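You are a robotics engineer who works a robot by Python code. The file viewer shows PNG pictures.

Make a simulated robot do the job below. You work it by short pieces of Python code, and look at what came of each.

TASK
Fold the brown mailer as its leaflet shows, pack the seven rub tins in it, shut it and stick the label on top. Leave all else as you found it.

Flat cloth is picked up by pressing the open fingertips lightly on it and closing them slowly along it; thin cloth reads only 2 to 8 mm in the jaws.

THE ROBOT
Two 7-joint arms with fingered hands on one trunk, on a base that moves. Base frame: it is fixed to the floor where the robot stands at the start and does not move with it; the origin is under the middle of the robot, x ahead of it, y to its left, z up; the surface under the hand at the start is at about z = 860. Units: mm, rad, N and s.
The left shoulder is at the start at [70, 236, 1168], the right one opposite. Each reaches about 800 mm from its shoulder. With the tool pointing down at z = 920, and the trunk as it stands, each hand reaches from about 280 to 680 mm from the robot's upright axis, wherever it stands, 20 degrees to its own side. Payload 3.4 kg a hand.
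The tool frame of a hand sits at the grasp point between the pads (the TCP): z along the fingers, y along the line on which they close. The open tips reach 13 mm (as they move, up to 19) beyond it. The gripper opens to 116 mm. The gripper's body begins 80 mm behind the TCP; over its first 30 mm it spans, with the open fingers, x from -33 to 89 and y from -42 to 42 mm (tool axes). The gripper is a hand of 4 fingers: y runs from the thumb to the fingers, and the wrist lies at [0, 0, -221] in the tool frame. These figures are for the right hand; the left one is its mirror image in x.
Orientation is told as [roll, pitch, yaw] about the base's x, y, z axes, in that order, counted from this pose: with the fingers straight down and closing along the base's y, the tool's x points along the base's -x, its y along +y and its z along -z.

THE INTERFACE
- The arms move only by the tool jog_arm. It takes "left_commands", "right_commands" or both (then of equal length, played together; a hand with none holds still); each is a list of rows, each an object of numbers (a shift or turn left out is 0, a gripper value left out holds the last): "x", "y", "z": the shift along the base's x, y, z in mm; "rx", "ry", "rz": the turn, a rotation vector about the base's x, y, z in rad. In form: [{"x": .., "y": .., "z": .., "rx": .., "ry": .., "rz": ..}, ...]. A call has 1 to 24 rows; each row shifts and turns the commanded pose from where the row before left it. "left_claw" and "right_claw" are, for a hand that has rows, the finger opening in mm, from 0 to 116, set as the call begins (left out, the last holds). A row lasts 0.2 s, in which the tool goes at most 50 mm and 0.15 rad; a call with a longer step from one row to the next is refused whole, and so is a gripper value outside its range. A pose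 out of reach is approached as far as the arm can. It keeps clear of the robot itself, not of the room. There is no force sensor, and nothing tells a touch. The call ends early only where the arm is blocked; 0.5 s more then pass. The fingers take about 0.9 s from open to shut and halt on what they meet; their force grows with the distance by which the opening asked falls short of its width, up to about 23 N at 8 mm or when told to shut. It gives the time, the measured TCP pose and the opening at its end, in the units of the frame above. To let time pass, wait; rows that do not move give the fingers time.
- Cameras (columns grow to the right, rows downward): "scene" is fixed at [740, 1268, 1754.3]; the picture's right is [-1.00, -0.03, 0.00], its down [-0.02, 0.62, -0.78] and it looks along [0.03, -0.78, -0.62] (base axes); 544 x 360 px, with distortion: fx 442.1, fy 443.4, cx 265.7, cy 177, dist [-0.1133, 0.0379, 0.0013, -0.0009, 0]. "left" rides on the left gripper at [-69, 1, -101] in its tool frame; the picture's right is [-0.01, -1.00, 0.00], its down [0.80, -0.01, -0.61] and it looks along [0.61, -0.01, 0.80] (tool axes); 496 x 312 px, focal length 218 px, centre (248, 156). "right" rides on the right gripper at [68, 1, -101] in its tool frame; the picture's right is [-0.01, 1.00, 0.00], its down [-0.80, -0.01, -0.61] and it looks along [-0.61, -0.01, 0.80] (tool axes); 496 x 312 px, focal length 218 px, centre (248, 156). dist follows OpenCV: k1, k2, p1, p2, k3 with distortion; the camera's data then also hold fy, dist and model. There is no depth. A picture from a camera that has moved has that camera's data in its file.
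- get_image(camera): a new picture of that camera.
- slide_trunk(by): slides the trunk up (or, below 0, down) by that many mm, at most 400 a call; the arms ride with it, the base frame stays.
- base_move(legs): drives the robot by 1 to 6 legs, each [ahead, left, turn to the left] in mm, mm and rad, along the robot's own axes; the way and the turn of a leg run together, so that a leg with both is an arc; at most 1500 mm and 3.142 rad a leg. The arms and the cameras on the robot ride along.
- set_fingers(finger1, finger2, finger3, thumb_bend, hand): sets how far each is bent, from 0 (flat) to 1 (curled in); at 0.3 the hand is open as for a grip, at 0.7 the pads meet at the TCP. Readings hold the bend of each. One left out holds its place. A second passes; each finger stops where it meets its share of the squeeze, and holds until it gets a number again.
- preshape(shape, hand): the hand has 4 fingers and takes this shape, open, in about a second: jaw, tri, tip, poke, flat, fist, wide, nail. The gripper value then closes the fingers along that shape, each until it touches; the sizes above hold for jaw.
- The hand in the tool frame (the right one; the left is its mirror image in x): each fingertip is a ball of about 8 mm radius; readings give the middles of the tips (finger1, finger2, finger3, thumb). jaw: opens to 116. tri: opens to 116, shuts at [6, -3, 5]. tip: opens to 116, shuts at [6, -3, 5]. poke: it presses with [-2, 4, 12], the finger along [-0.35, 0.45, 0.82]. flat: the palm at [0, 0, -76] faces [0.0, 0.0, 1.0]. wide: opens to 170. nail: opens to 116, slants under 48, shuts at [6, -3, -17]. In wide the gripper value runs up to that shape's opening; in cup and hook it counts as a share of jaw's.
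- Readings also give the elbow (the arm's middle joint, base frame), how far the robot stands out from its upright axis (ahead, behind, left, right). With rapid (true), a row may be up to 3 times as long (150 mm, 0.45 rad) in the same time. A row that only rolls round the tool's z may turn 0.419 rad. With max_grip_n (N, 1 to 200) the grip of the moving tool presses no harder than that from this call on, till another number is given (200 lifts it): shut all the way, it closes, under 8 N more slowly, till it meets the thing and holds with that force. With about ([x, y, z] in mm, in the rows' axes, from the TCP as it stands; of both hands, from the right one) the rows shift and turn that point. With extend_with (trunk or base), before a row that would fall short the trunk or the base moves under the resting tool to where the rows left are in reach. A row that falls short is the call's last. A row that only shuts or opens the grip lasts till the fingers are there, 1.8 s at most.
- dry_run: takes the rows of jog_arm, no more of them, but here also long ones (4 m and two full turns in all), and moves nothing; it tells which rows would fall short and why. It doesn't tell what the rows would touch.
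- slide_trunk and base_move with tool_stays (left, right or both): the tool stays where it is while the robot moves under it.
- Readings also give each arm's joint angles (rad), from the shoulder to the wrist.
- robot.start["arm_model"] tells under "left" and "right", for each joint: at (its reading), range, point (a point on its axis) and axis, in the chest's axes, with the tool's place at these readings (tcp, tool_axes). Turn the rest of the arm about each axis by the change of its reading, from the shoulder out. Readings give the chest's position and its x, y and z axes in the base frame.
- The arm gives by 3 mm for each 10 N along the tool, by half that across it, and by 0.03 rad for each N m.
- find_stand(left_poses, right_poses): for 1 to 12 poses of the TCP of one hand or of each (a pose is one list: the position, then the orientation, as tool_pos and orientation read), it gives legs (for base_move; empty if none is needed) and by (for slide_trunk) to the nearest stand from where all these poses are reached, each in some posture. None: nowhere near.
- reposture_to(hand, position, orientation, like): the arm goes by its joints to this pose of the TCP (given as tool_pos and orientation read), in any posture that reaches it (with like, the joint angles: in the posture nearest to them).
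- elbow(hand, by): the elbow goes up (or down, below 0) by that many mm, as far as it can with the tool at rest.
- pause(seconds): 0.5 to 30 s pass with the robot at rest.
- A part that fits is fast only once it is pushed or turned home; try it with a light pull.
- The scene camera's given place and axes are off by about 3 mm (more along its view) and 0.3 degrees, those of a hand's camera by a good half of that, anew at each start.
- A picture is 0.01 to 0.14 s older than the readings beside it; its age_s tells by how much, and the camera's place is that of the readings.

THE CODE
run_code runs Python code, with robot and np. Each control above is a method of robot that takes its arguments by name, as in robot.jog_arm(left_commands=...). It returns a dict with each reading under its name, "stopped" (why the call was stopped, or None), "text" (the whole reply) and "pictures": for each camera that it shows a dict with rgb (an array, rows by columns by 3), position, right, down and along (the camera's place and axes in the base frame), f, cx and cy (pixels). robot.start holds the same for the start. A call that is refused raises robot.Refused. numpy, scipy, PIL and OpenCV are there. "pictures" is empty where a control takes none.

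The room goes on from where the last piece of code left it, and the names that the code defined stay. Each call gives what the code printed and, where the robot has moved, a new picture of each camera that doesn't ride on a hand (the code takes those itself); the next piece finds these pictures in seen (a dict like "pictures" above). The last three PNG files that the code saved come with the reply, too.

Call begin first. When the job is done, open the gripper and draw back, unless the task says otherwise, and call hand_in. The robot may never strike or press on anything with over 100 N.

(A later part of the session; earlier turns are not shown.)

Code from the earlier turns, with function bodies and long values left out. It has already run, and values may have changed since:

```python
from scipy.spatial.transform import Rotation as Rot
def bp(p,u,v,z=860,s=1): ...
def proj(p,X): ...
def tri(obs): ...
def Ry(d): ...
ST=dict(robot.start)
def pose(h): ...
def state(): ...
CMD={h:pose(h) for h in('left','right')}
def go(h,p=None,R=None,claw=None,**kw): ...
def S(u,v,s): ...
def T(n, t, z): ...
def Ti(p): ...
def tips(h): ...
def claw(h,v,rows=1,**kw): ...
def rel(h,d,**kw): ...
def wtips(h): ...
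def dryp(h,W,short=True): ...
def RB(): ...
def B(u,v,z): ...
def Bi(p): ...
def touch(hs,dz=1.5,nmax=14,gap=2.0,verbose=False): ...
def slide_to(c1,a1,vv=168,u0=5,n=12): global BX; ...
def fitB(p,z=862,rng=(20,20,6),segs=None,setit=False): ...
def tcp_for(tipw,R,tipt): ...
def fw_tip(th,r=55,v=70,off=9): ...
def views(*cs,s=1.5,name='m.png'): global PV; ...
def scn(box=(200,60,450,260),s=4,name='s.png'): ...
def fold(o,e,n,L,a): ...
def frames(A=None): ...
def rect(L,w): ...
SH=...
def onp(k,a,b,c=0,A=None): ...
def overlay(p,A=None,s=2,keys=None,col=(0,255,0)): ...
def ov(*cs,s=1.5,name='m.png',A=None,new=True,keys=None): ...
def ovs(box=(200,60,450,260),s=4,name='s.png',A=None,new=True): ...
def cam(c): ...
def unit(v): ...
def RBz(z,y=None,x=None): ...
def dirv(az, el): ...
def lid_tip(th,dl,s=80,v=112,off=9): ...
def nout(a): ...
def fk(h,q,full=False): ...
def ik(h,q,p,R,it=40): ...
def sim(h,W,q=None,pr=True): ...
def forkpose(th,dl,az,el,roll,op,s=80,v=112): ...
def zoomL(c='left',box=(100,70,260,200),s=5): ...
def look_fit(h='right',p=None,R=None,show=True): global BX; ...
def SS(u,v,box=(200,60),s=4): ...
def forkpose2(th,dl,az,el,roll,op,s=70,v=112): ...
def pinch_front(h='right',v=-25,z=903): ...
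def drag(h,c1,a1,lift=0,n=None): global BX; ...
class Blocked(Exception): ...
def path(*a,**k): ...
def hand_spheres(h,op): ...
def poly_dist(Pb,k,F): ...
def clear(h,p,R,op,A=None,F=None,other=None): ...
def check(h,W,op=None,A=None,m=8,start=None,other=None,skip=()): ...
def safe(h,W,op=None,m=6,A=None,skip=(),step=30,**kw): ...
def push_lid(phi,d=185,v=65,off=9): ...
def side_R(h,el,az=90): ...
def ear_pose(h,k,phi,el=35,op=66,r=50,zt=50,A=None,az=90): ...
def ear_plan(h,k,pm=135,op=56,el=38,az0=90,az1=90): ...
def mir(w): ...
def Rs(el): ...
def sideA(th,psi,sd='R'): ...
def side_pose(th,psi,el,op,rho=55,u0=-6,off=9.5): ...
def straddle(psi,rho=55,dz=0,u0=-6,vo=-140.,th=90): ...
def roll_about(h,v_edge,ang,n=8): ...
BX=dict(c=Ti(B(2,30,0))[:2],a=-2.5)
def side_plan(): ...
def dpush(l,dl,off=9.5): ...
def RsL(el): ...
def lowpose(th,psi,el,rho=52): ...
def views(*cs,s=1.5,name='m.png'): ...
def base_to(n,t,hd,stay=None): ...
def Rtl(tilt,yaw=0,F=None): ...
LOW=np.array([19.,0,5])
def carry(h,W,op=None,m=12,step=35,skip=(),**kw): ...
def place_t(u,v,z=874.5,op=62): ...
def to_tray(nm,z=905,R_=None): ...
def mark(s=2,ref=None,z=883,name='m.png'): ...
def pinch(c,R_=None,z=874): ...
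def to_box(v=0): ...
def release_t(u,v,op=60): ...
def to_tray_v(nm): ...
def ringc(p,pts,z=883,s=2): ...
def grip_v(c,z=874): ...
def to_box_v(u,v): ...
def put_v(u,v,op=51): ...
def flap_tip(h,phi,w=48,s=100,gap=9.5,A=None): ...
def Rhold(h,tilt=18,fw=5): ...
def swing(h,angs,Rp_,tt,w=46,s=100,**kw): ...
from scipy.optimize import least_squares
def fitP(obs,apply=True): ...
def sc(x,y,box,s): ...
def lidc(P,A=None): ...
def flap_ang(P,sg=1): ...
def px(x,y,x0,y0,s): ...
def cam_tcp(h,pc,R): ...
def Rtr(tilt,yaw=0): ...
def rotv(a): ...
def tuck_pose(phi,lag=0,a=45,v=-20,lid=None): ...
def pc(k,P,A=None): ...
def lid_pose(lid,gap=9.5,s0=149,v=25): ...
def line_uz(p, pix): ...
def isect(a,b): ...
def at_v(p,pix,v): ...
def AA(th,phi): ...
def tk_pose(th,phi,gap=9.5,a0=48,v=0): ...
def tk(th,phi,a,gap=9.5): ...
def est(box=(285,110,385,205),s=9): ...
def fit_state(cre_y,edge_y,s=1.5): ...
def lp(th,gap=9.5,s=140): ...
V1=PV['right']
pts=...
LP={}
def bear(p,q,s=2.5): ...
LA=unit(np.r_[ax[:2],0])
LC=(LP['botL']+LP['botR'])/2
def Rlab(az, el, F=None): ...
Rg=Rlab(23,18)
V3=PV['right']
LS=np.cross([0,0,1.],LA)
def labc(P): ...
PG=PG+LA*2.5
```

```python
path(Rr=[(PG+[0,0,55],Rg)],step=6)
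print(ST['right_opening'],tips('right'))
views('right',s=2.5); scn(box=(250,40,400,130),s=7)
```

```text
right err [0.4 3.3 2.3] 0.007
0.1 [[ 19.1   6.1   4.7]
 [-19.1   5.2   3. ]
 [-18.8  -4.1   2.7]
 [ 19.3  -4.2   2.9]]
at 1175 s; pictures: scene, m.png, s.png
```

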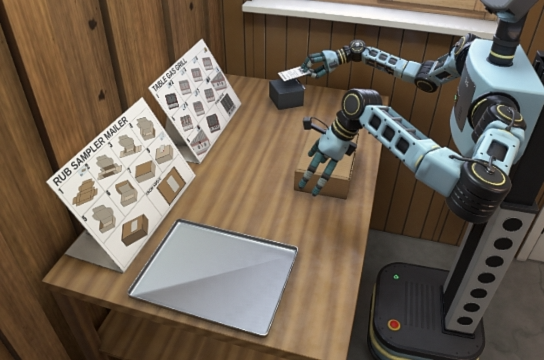

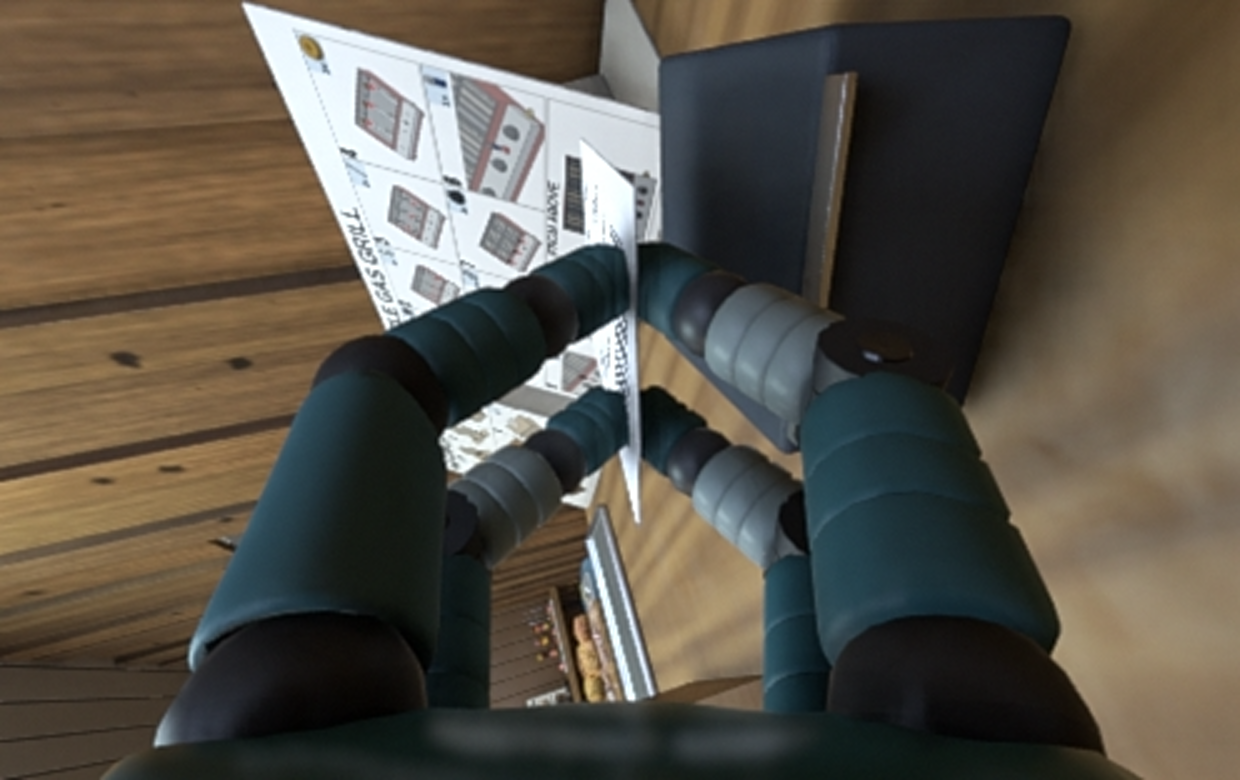

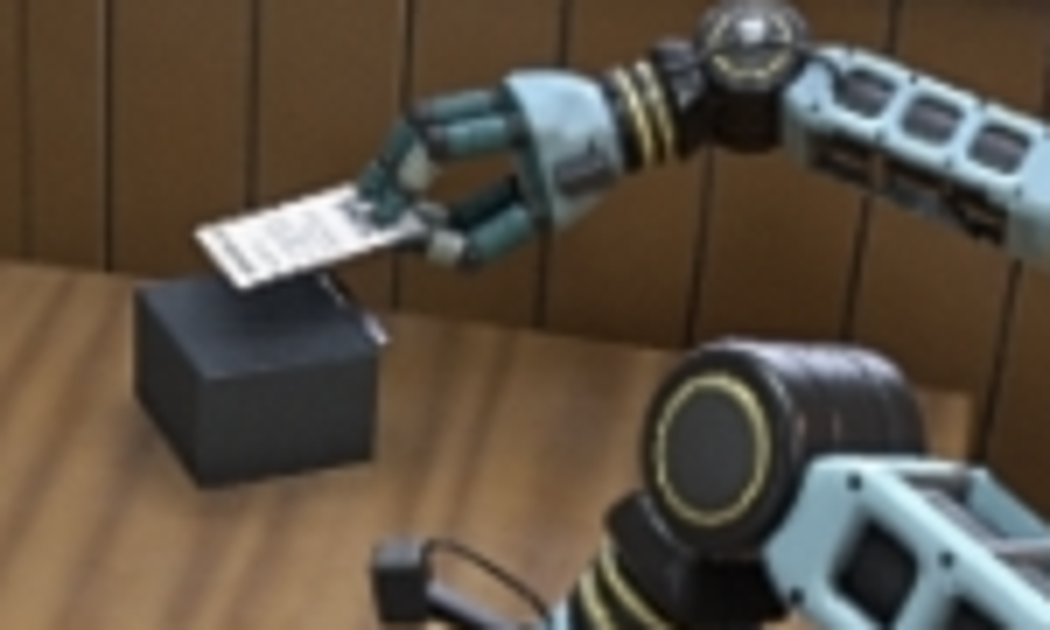

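```python
for el,h in [(30,38),(35,46),(40,53)]:
    Rpl=Rlab(-8.5,el,RB()); sl=np.arcsin(h/101); P=tcp_for(B(57.5-101*np.cos(sl),-20,936.5+h),Rpl,np.array([0,0,3.5]))
    o=clear('right',P,Rpl,12,F=frames(None)); print(el,h,np.degrees(sl).round(1),{k:(int(x[0]),x[1]) for k,x in o.items() if x[0]<30})
Rpl=Rlab(-8.5,35,RB()); P=tcp_for(B(-32,-20,982),Rpl,np.array([0,0,3.5]))
W=[(T(610,-380,1020),Rlab(10,20)),(B(20,-200,1030),Rlab(-5,30,RB())),(P+[0,0,35],Rpl),(P,Rpl),(P-Rpl[:,2]*35,Rpl)]
print(dryp('right',W)); sim('right',W)
Rv5=Rtl(4,0,RB())
WL=[(tcp_for(B(50,200,1040),Rv5,LOW),Rv5),(tcp_for(B(50,-20,1010),Rv5,LOW),Rv5),(tcp_for(B(50,-20,948),Rv5,LOW),Rv5)]
print(dryp('left',WL)); sim('left',WL)
check('left',WL,op=34,m=60,other=(P,Rpl,0),skip=tuple(SH))
```

```text
30 38 22.1 {'f': (10, 'proxFn'), 'lid': (10, 'distFn'), 'tuck': (10, 'distFn')}
35 46 27.1 {'f': (22, 'proxFn'), 'lid': (22, 'proxFn'), 'tuck': (22, 'proxFn')}
40 53 31.7 {}
every row is in reach
[0.08, 0.79, 0.04, 1.81, -2.26, 0.62, -0.06] err 0.001 elb [-354. -447. 1034.] wr [ -57. -421. 1096.]
[1.75, 1.0, -2.09, 2.44, -2.86, 1.41, 1.83] err 0.156 elb [-228. -466. 1239.] wr [-171. -183. 1141.]
[1.51, 0.22, -1.79, 2.14, -2.58, 1.89, 2.03] err 0.000 elb [-128. -280. 1200.] wr [-214.    7. 1146.]
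[1.47, 0.2, -1.88, 2.09, -2.64, 1.85, 2.08] err 0.000 elb [-129. -275. 1187.] wr [-214.    7. 1111.]
[1.48, 0.16, -1.84, 2.17, -2.59, 1.96, 2.12] err 0.000 elb [-128. -264. 1191.] wr [-243.   11. 1131.]
every row is in reach
[1.72, 0.73, -1.65, 1.48, -1.51, 1.55, -0.83] err 0.000 elb [-190.  383. 1254.] wr [  53.  200. 1267.]
[1.65, 0.09, -1.64, 1.11, -1.53, 1.51, -0.57] err 0.000 elb [-135.  220. 1242.] wr [  53.  -20. 1237.]
[1.54, 0.08, -1.69, 1.1, -1.6, 1.41, -0.56] err 0.000 elb [-134.  218. 1211.] wr [  53.  -20. 1175.]
  left wp 2 {'other': (35, 'blk/proxTn')}
at 1175 s; pictures: scene
```

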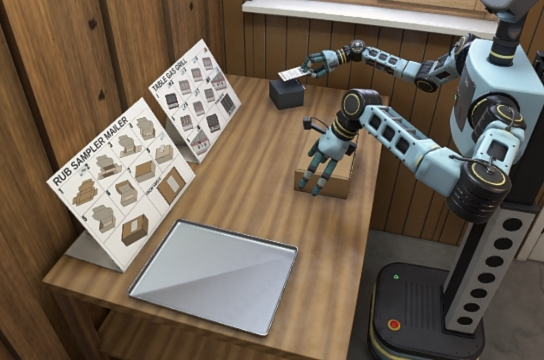

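```python
Rb=Rtl(38,0,RB())
carry('left',[(cam_tcp('left',B(0,0,1130),Rb),Rb)],op=116,m=10,fine=True)
ov('left',s=2.5,keys=['lid','pL','pR','f'])
```

```text
at 1180 s; pictures: scene, m.png
```

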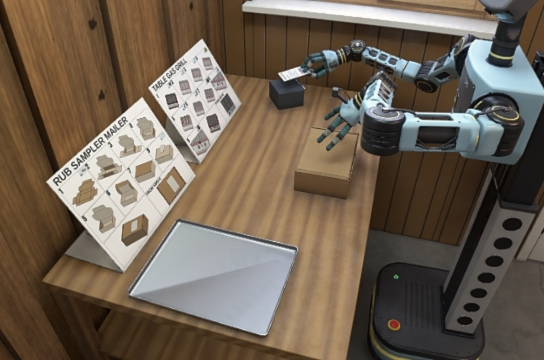

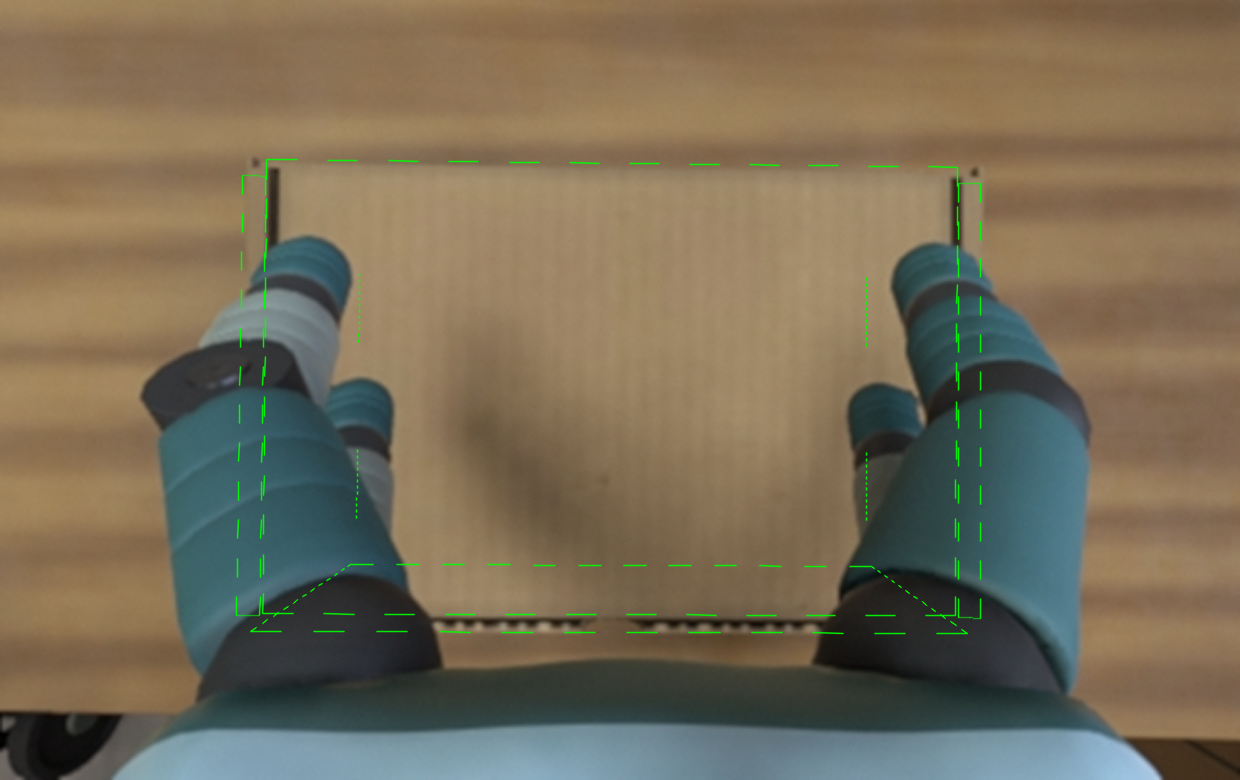

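```python
BX['c']=Ti(B(0,-1.3,0))[:2]; BX['a']-=0.2
Rv5=Rtl(8,0,RB())
carry('left',[(tcp_for(B(30,-5,1060),Rtl(20,0,RB()),LOW),Rtl(20,0,RB())),(tcp_for(B(66,-20,1035),Rv5,LOW),Rv5)],op=116,m=10,fine=True)
Rpl=Rlab(-8.5,30,RB()); PIN=np.array([0,0,3.5]); P=tcp_for(B(-36,-20,974.5),Rpl,PIN)
W=[(T(615,-380,1015),Rlab(12,20)),(B(30,-230,1015),Rlab(0,26,RB())),(B(-25,-130,1012),Rlab(-5,30,RB())),(P+[0,0,30],Rpl)]
sim('right',W); print(dryp('right',W)); print(check('right',W,op=0,m=25))
```

```text
[0.09, 0.8, 0.02, 1.76, -2.17, 0.59, -0.15] err 0.000 elb [-348. -450. 1038.] wr [ -49. -427. 1091.]
[1.26, 1.25, -1.71, 2.45, -2.86, 1.21, 1.61] err 0.316 elb [-287. -502. 1186.] wr [-173. -228. 1118.]
[2.04, 0.38, -2.37, 2.45, -2.62, 1.55, 2.41] err 0.063 elb [-155. -333. 1325.] wr [-216. -113. 1123.]
[1.88, -0.01, -2.12, 2.13, -2.34, 1.71, 2.43] err 0.000 elb [-135. -221. 1294.] wr [-229.    9. 1117.]
every row is in reach
True
at 1182 s; pictures: scene
```

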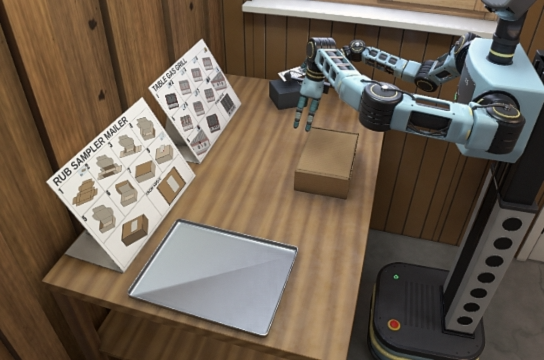

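```python
W=[(T(615,-380,1015),Rlab(12,20)),(B(85,-240,1005),Rlab(0,28,RB())),(B(25,-140,1005),Rlab(-6,30,RB())),(P+[0,0,30],Rpl)]
sim('right',W)
carry('right',W,op=0,m=20,step=25,fine=True)
views('left','right',s=2); state(); scn(box=(270,70,400,205),s=7)
```

```text
[0.09, 0.8, 0.02, 1.76, -2.17, 0.59, -0.15] err 0.000 elb [-348. -450. 1038.] wr [ -49. -427. 1091.]
[1.24, 1.17, -1.62, 2.22, -2.86, 1.07, 1.53] err 0.177 elb [-268. -492. 1179.] wr [-111. -239. 1111.]
[2.01, 0.46, -2.38, 2.3, -2.66, 1.42, 2.3] err 0.060 elb [-158. -352. 1313.] wr [-166. -120. 1116.]
[1.86, 0.0, -2.11, 2.13, -2.36, 1.72, 2.41] err 0.000 elb [-133. -225. 1288.] wr [-229.    9. 1117.]
left [ 648.1   69.3 1042.9] [  0.   -8.  -14.2] open 114.8 q [1.62, 0.09, -1.51, 1.12, -1.67, 1.57, -0.57] elb [493.7, 357.1, 1241.5]
right [ 526.3   98.2 1006.6] [-59.8  -0.2  67.8] open 0.1 q [0.67, 0.21, -1.34, 2.15, -0.37, -1.98, -1.83] elb [287.7, -108.6, 1014.4]
t 1190.9 base [107.3, 203.1, -0.221] chest [109.5, 203.5, 1224.7]
at 1191 s; pictures: scene, m.png, s.png
```

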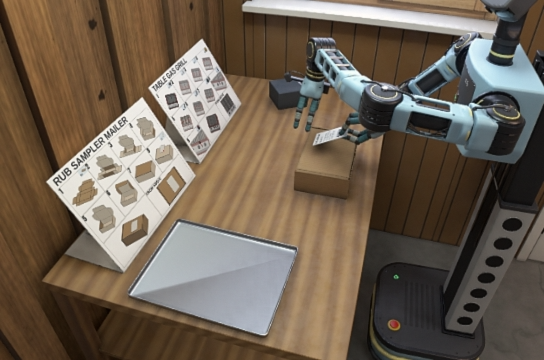

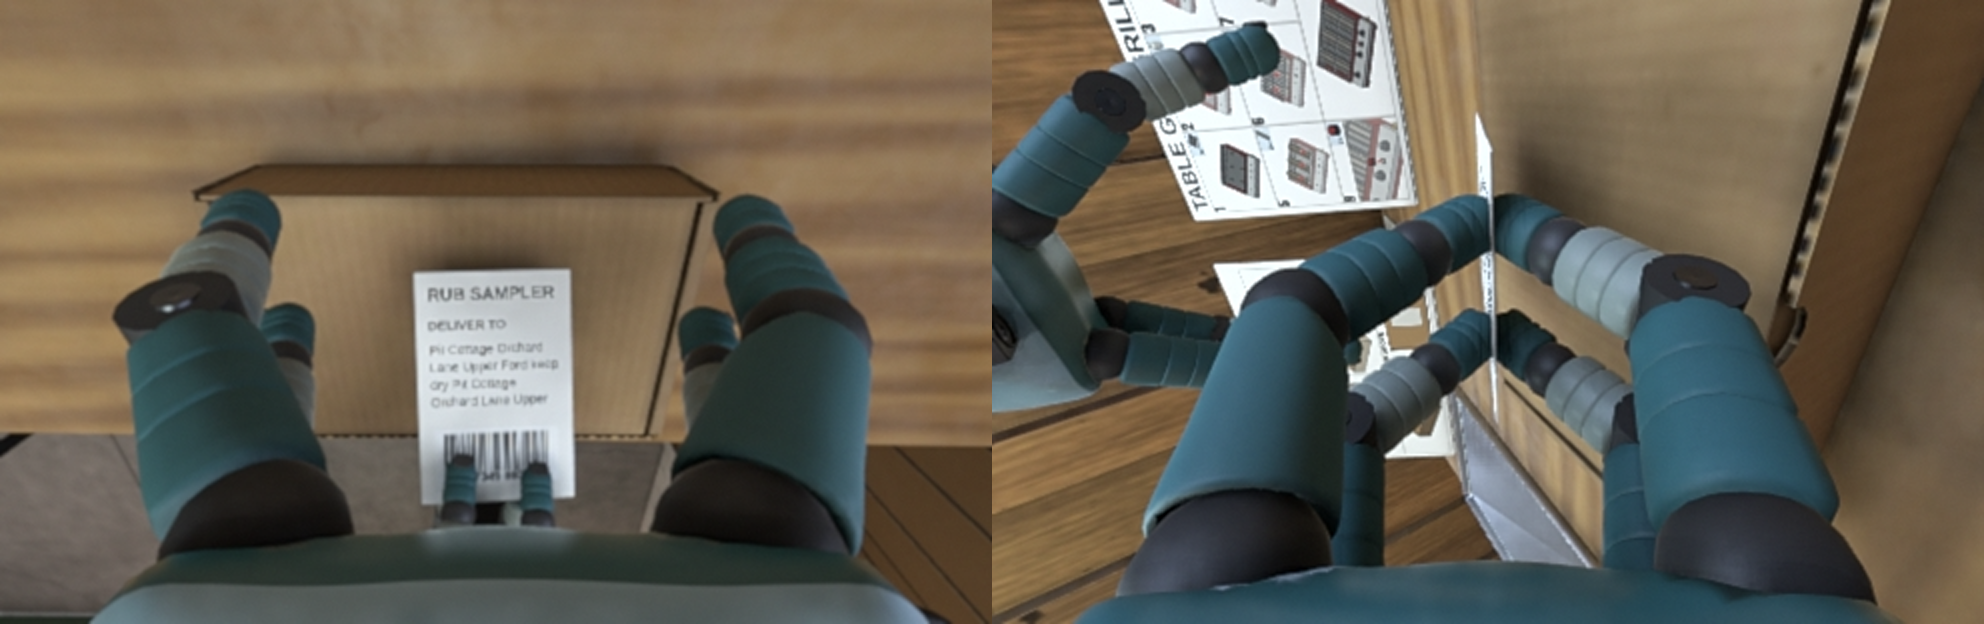

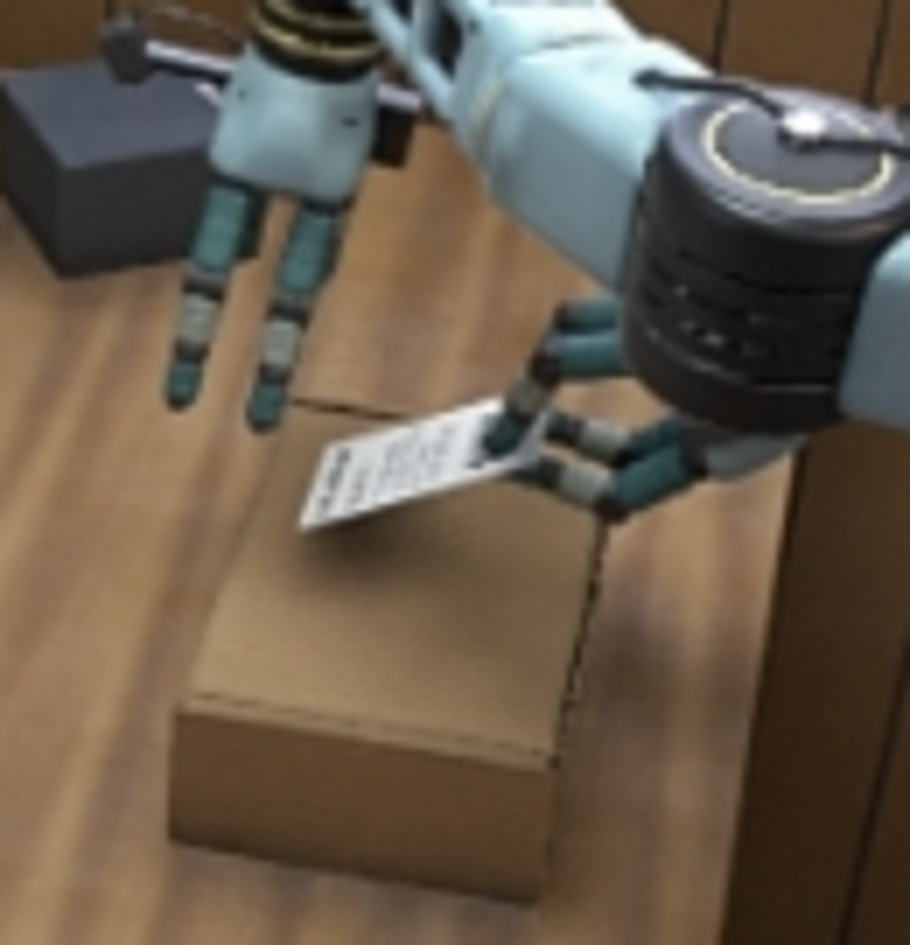

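```python
L_,R_,Sn=PV['left'],PV['right'],cam('scene')
def fit_label(obs,x0=None):
    # label frame: x along (far +), y left; origin at centre
    def P(x,c): return x[:3]+Rot.from_rotvec(x[3:]).apply([c[0]*57.5,c[1]*38.3,0])
    def res(x):
        return np.concatenate([w*(np.ravel(proj(p,B(*P(x,c))))-np.array(q)) for p,q,c,w in obs])
    o=least_squares(res,x0 if x0 is not None else [5,-20,985,0,.4,0]); x=o.x
    C={c:P(x,c) for c in [(1,1),(1,-1),(-1,1),(-1,-1)]}
    print('res',res(x).round(1)); print({k:v.round(1).tolist() for k,v in C.items()})
    return x,C
x,C=fit_label([(L_,px(414,271,0,0,2),(1,1),1),(L_,px(570,268,0,0,2),(1,-1),1),(L_,px(422,504,0,0,2),(-1,1),1),(L_,px(575,497,0,0,2),(-1,-1),1),
 (R_,px(1477-992,114,0,0,2),(1,-1),1),(R_,px(1491-992,148,0,0,2),(-1,-1),1),(R_,px(1495-992,412,0,0,2),(-1,1),.5),
 (Sn,px(302,530,270,70,7),(1,1),.3),(Sn,px(326,443,270,70,7),(1,-1),.3)])
Rlb=Rot.from_rotvec(x[3:]); print('yaw,pitch,roll',Rlb.as_euler('ZYX',degrees=True).round(1))
print('box corners',[Bi(bp(L_,*q,936.5,2)).round(1) for q in [(195,193),(718,195),(480,436),(620,438)]])
```

```text
res [-1.5 -0.6 -0.1 -0.9 -1.5  0.9 -0.5  0.5  0.2 -1.9 -0.1 -1.   1.2  1.4 -0.3 -0.3 -0.1 -0.1]
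{(1, 1): [53.0, 21.2, 960.5], (1, -1): [53.3, -55.3, 956.3], (-1, 1): [-49.4, 18.0, 1012.7], (-1, -1): [-49.1, -58.4, 1008.6]}
yaw,pitch,roll [ 1.8 27.   3.5]
box corners [array([ 83.1, 128.2, 936.5]), array([  83. , -128.9,  936.5]), array([-79.7,  -9.2, 936.5]), array([ -81.6, -104.1,  936.5])]
at 1191 s; pictures: none, as the robot has not moved
```

```python
def hand_for(x,pitch,edge):
    Rl=Rot.from_rotvec(x[3:]).as_matrix(); e0=B(*(x[:3]+Rl@[57.5,0,0])); Rc=RB()@Ry(pitch)@Rl.T@RB().T
    p,R_=pose('right'); return (B(*edge)+Rc@(p-e0),Rc@R_)
Pf=hand_for(x,25,(57.5,-20,936.5))
print({k:(int(v[0]),v[1]) for k,v in clear('right',*Pf,12,F=frames(None)).items() if v[0]<30})
W=[(Pf[0]+[0,0,8],Pf[1]),Pf,(Pf[0]-Pf[1][:,2]*35,Pf[1]),(Pf[0]-Pf[1][:,2]*35+[0,0,60],Pf[1])]
print(dryp('right',W)); sim('right',W)
carry('right',W[:1],op=0,m=8,step=6,fine=True)
views('left','right',s=2); state(); scn(box=(270,70,400,205),s=7)
```

```text
{'f': (11, 'proxFn'), 'lid': (12, 'proxFn'), 'tuck': (12, 'proxFn')}
every row is in reach
[0.69, 0.22, -1.41, 2.08, -0.4, -1.95, -1.79] err 0.000 elb [-220. -281. 1017.] wr [-231.   14. 1092.]
[0.69, 0.23, -1.43, 2.07, -0.4, -1.94, -1.77] err 0.000 elb [-221. -283. 1017.] wr [-231.   14. 1084.]
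[0.58, 0.17, -1.4, 2.14, -0.55, -2.01, -1.89] err 0.001 elb [-244. -267.  997.] wr [-261.   20. 1101.]
[0.43, 0.01, -1.21, 2.21, -0.74, -2.01, -2.23] err 0.001 elb [-275. -226.  980.] wr [-261.   20. 1160.]
left [ 648.2   69.4 1042.9] [  0.   -8.  -14.2] open 114.8 q [1.63, 0.09, -1.5, 1.12, -1.66, 1.58, -0.57] elb [492.2, 356.4, 1234.6]
right [529.5  98.9 990.4] [-62.5   2.8  67.4] open 0.1 q [0.69, 0.2, -1.4, 2.1, -0.42, -1.98, -1.82] elb [288.5, -108.3, 1009.7]
t 1193.1 base [107.2, 203.1, -0.221] chest [111.3, 203.5, 1217.1]
at 1193 s; pictures: scene, m.png, s.png
```

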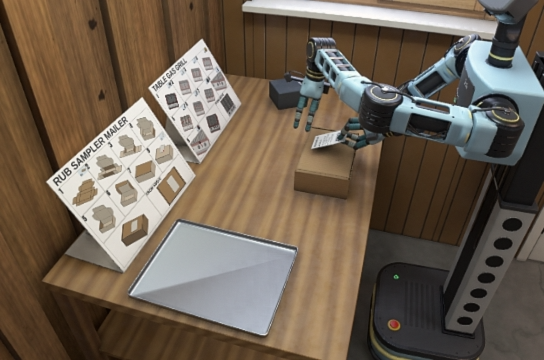

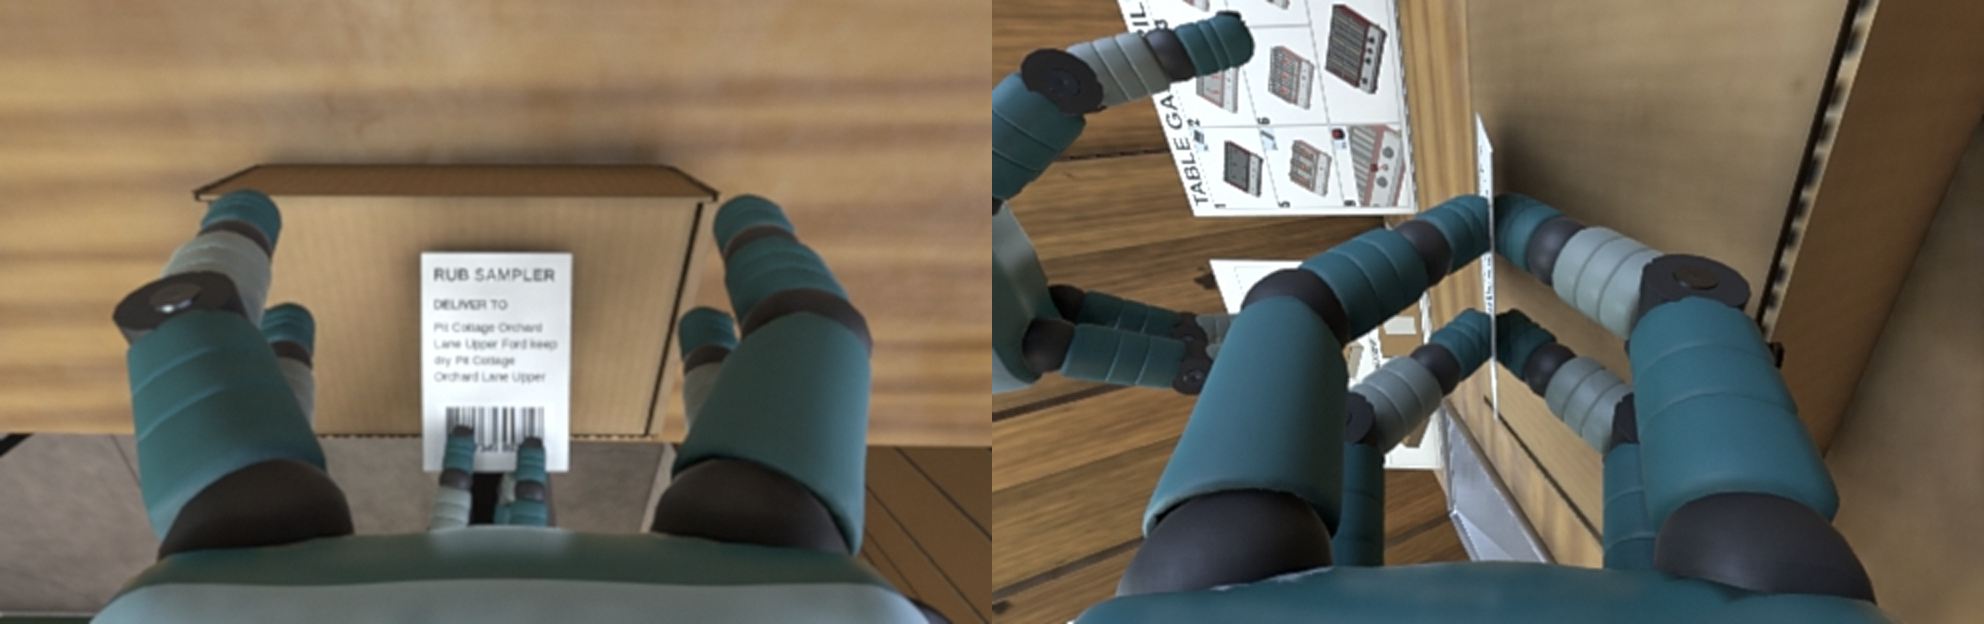

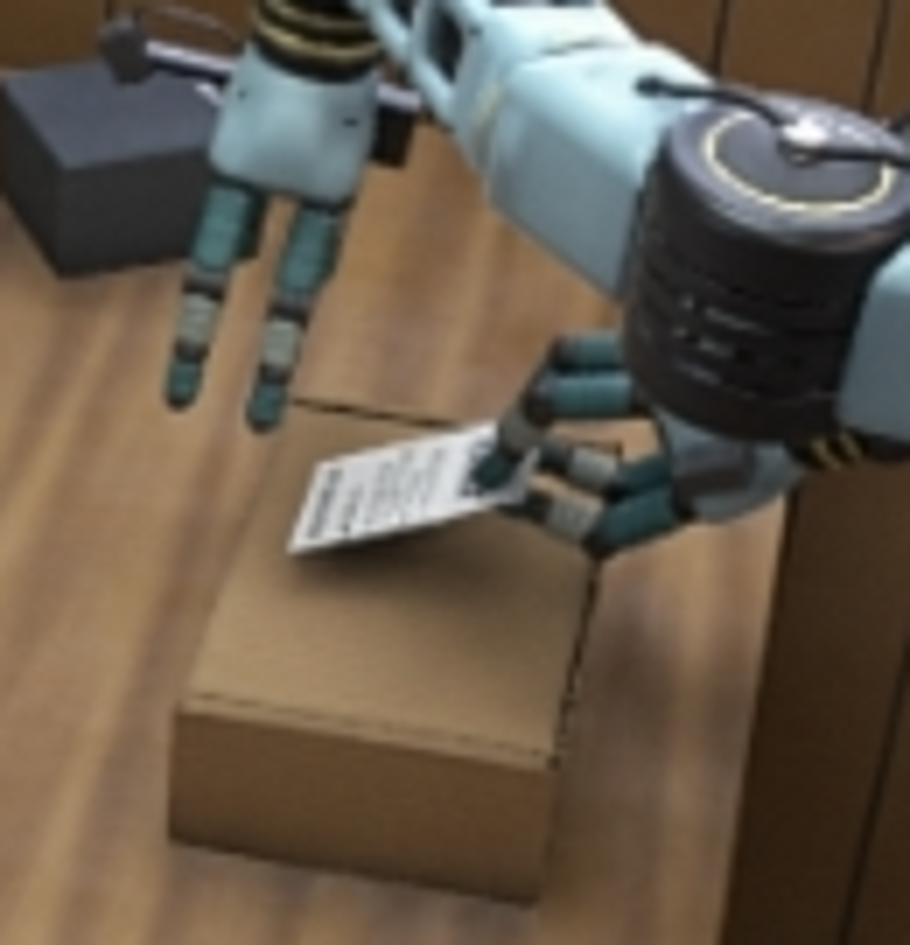

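```python
L_,R_,Sn=PV['left'],PV['right'],cam('scene')
x,C=fit_label([(L_,px(421,253,0,0,2),(1,1),1),(L_,px(572,253,0,0,2),(1,-1),1),(L_,px(423,471,0,0,2),(-1,1),1),(L_,px(568,470,0,0,2),(-1,-1),1),
 (R_,px(1477-992,114,0,0,2),(1,-1),1),(R_,px(1491-992,148,0,0,2),(-1,-1),1),(R_,px(1495-992,415,0,0,2),(-1,1),.5),
 (Sn,px(289,553,270,70,7),(1,1),.3),(Sn,px(317,463,270,70,7),(1,-1),.3)])
print(Rot.from_rotvec(x[3:]).as_euler('ZYX',degrees=True).round(1))
Pf=hand_for(x,25,(57.5,-20,935.3))
print(Bi(Pf[0])-Bi(pose('right')[0]))
path(Rr=[Pf],step=3,fine=True)
views('left','right',s=2); scn(box=(270,70,400,205),s=7)
```

```text
res [-1.5 -1.1 -0.8 -0.8 -1.3  0.6 -0.8  1.2  0.2 -1.9 -0.  -1.1  1.1  1.  -0.2 -0.3 -0.1 -0.3]
{(1, 1): [57.0, 20.0, 946.1], (1, -1): [56.9, -56.6, 946.1], (-1, 1): [-47.4, 20.2, 994.2], (-1, -1): [-47.5, -56.4, 994.2]}
[-0.1 24.8 -0. ]
[  0.7  -1.8 -10.4]
at 1196 s; pictures: scene, m.png, s.png
```

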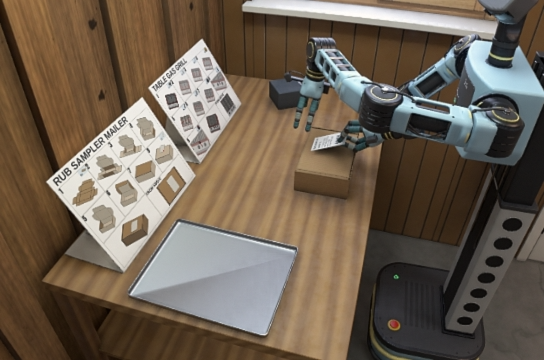

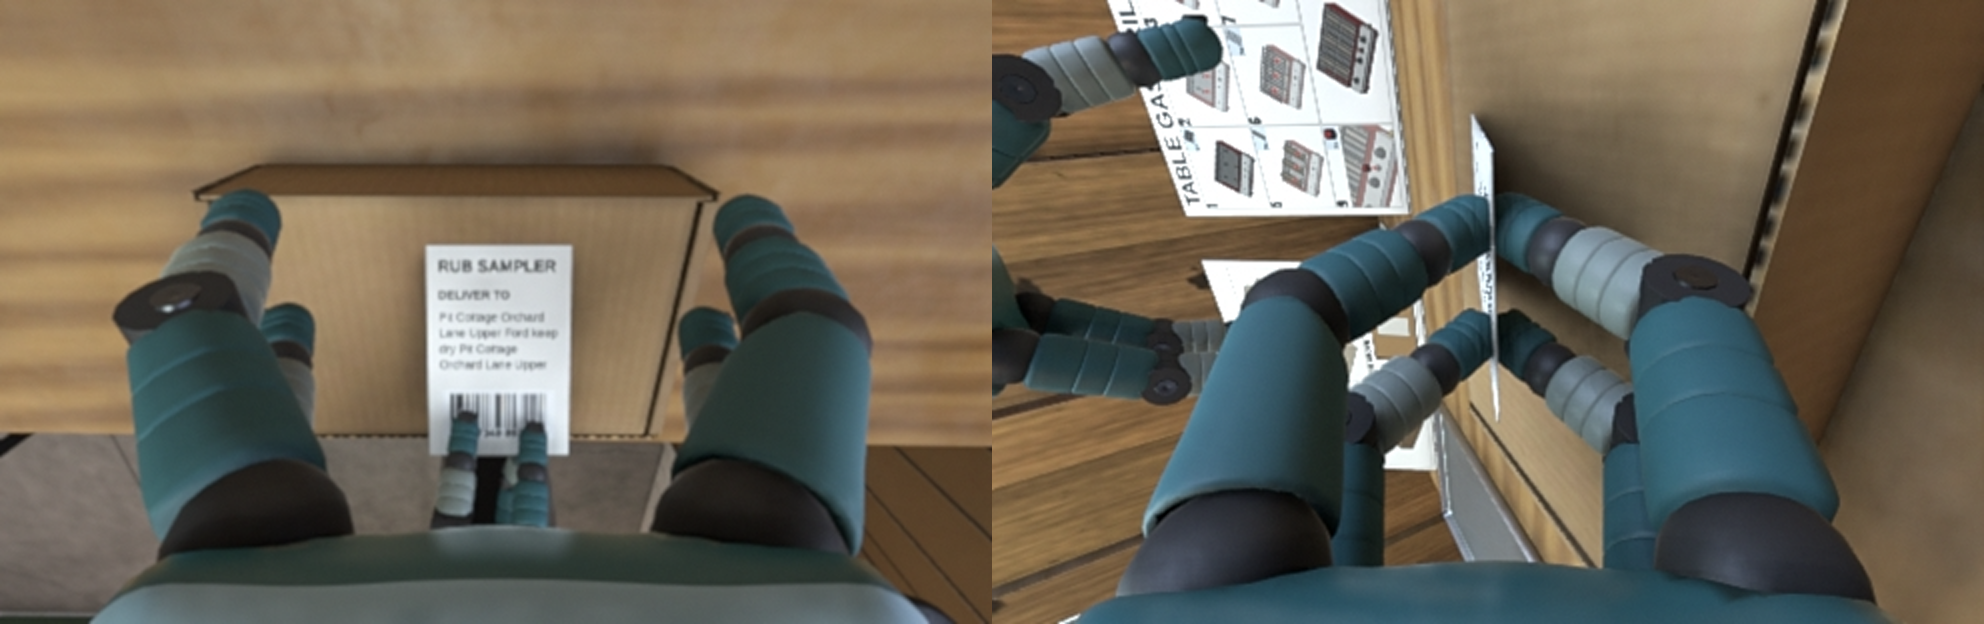

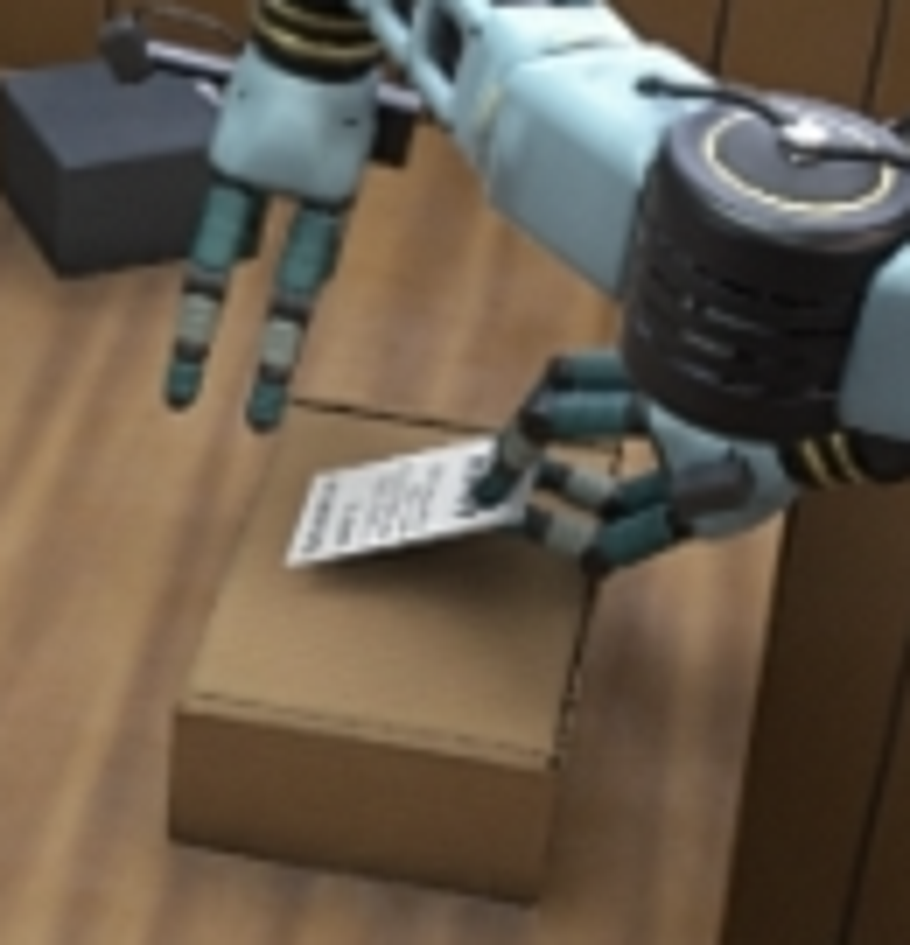

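```python
claw('left',34,rows=3)
carry('left',[(tcp_for(B(54,-20,962),Rv5,LOW),Rv5)],op=34,m=8,step=15,fine=True)
print([Bi(w).round(1) for w in wtips('left')])
views('left',s=1.5,name='a.png')
go('left',tcp_for(B(54,-20,950),Rv5,LOW),Rv5,step=4,fine=True)
print([Bi(w).round(1) for w in wtips('left')])
for z in [948,946,944.5]:
    go('left',tcp_for(B(54,-20,z),Rv5,LOW),Rv5,step=4,free=False)
    print(z,[Bi(w).round(1) for w in wtips('left')[1:3]])
views('left','right',s=2); scn(box=(270,70,400,205),s=7)
```

```text
[array([ 89.8,   4.4, 967.7]), array([ 52.4,   4.2, 961.8]), array([ 52.6, -45.2, 962.3]), array([ 90. , -45.1, 967.3])]
[array([ 91.9,   4.7, 955.5]), array([ 54.5,   4.7, 949.9]), array([ 54.6, -44.7, 950.3]), array([ 92. , -44.8, 955. ])]
948 [array([ 55.1,   4.8, 950.5]), array([ 54.5, -45.1, 950.9])]
946 [array([ 54.4,   3.6, 949.8]), array([ 54.7, -45.4, 949.5])]
left err [ 0.5 -0.5  4.6] 0.004
944.5 [array([ 54.5,   4.1, 949.7]), array([ 54.6, -45.4, 949.6])]
at 1205 s; pictures: scene, a.png, m.png, s.png
```

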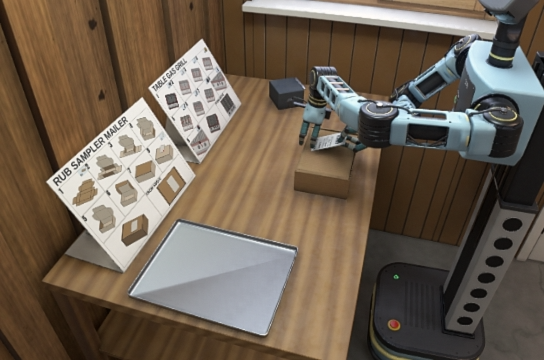

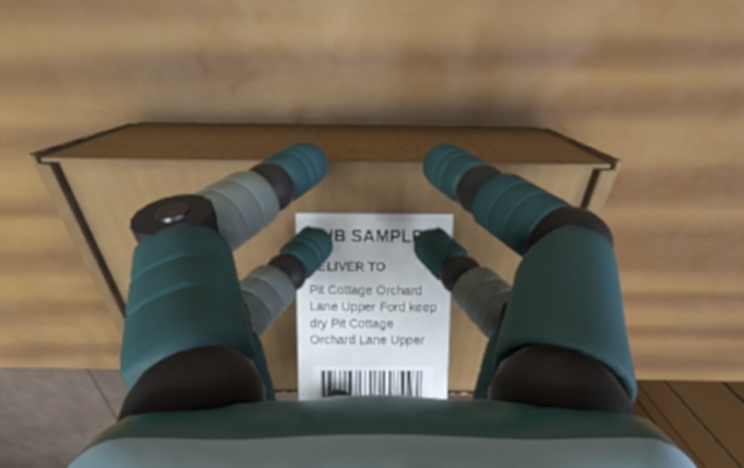

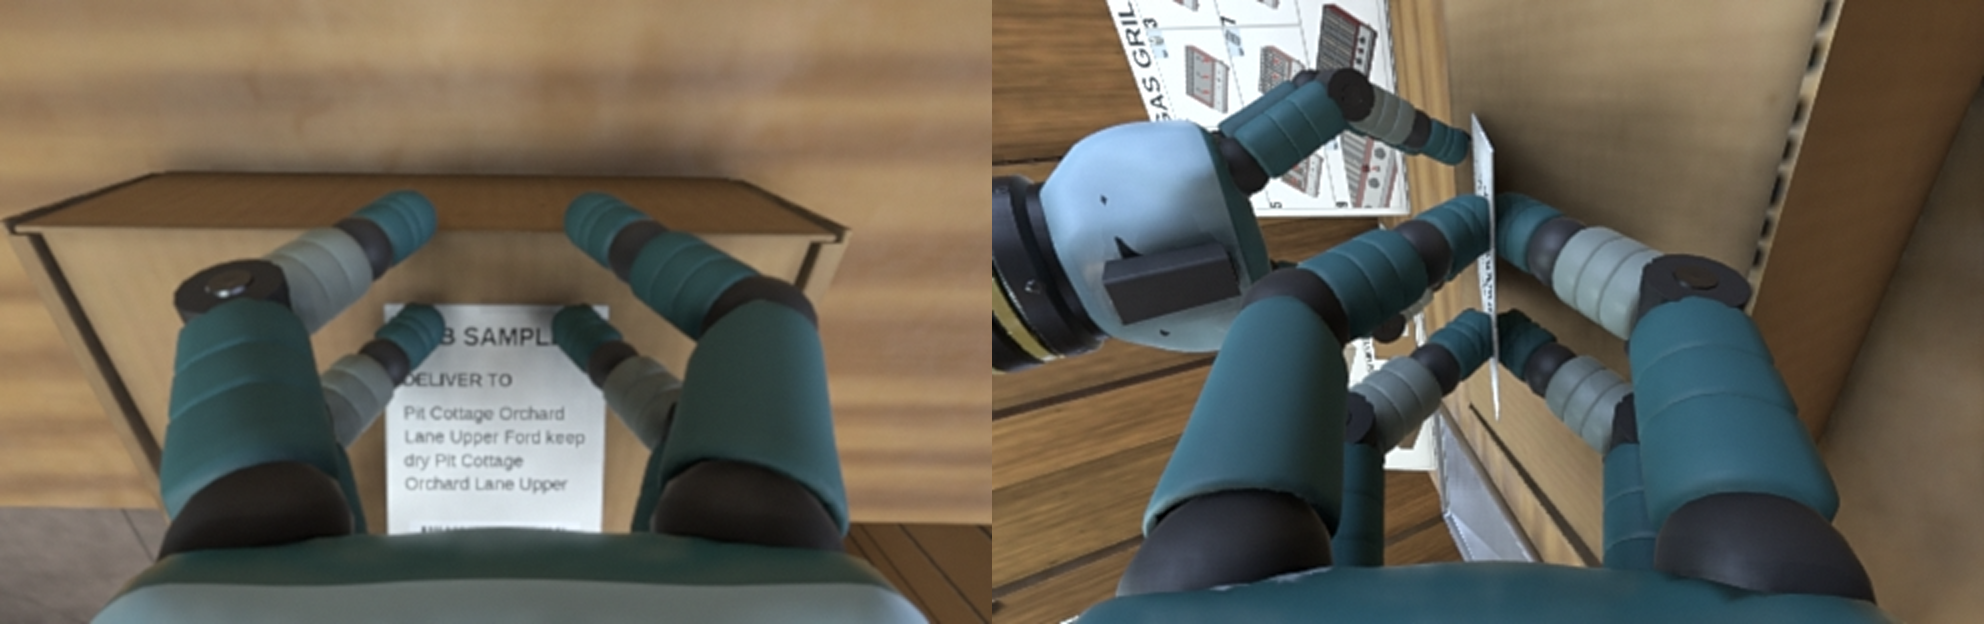

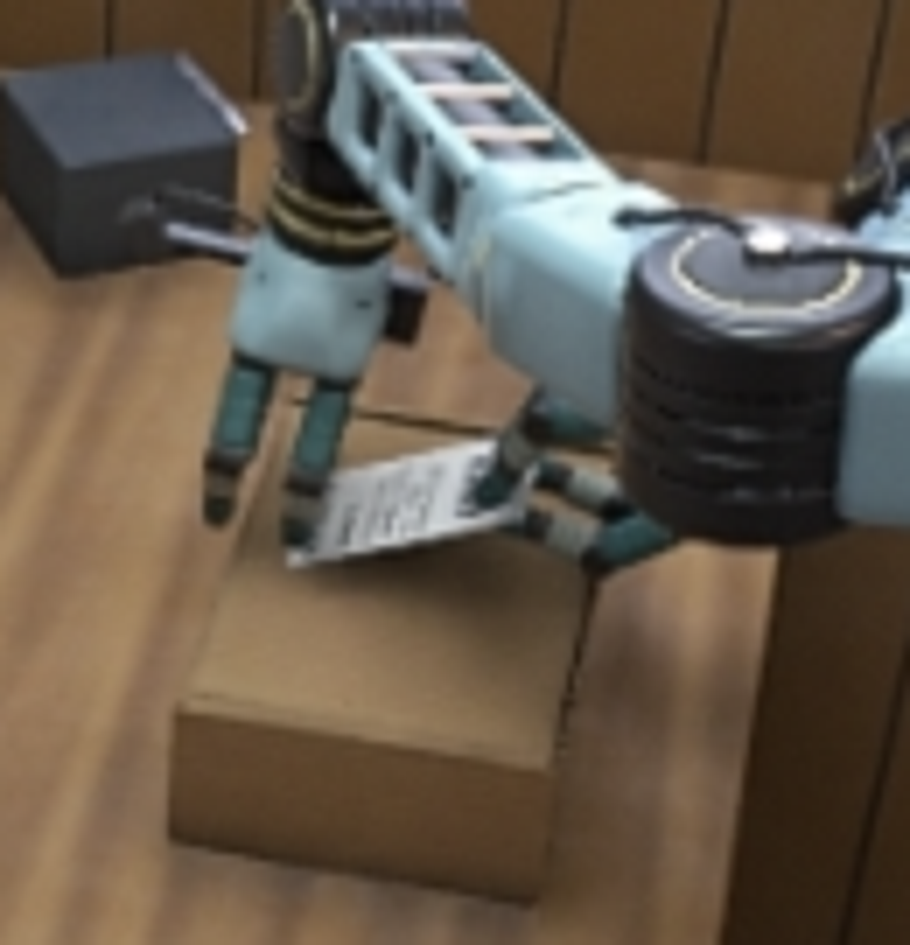

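```python
p0,Rc=pose('right')
path(Rr=[(p0+[0,0,3],None)],rc=13,n=3)
print(ST['right_opening'],[Bi(w).round(1) for w in wtips('right')])
views('left','right',s=1.5,name='a.png')
d=RB()@np.array([-np.cos(np.radians(20)),0,np.sin(np.radians(20))])
path(Rr=[(p0+[0,0,3]+d*32,None)],step=4,free=False)
print([Bi(w).round(1) for w in wtips('left')[1:3]])
views('left','right',s=2); scn(box=(270,70,400,205),s=7)
```

```text
14.6 [array([-45.7, -40.8, 966.2]), array([-40. ,  -2.6, 965.1]), array([-26.3,  -4.1, 992.1]), array([-30.4, -40.2, 993.3])]
[array([ 53.1,   6.3, 947.3]), array([ 53.8, -46.2, 946.4])]
at 1208 s; pictures: scene, a.png, m.png, s.png
```

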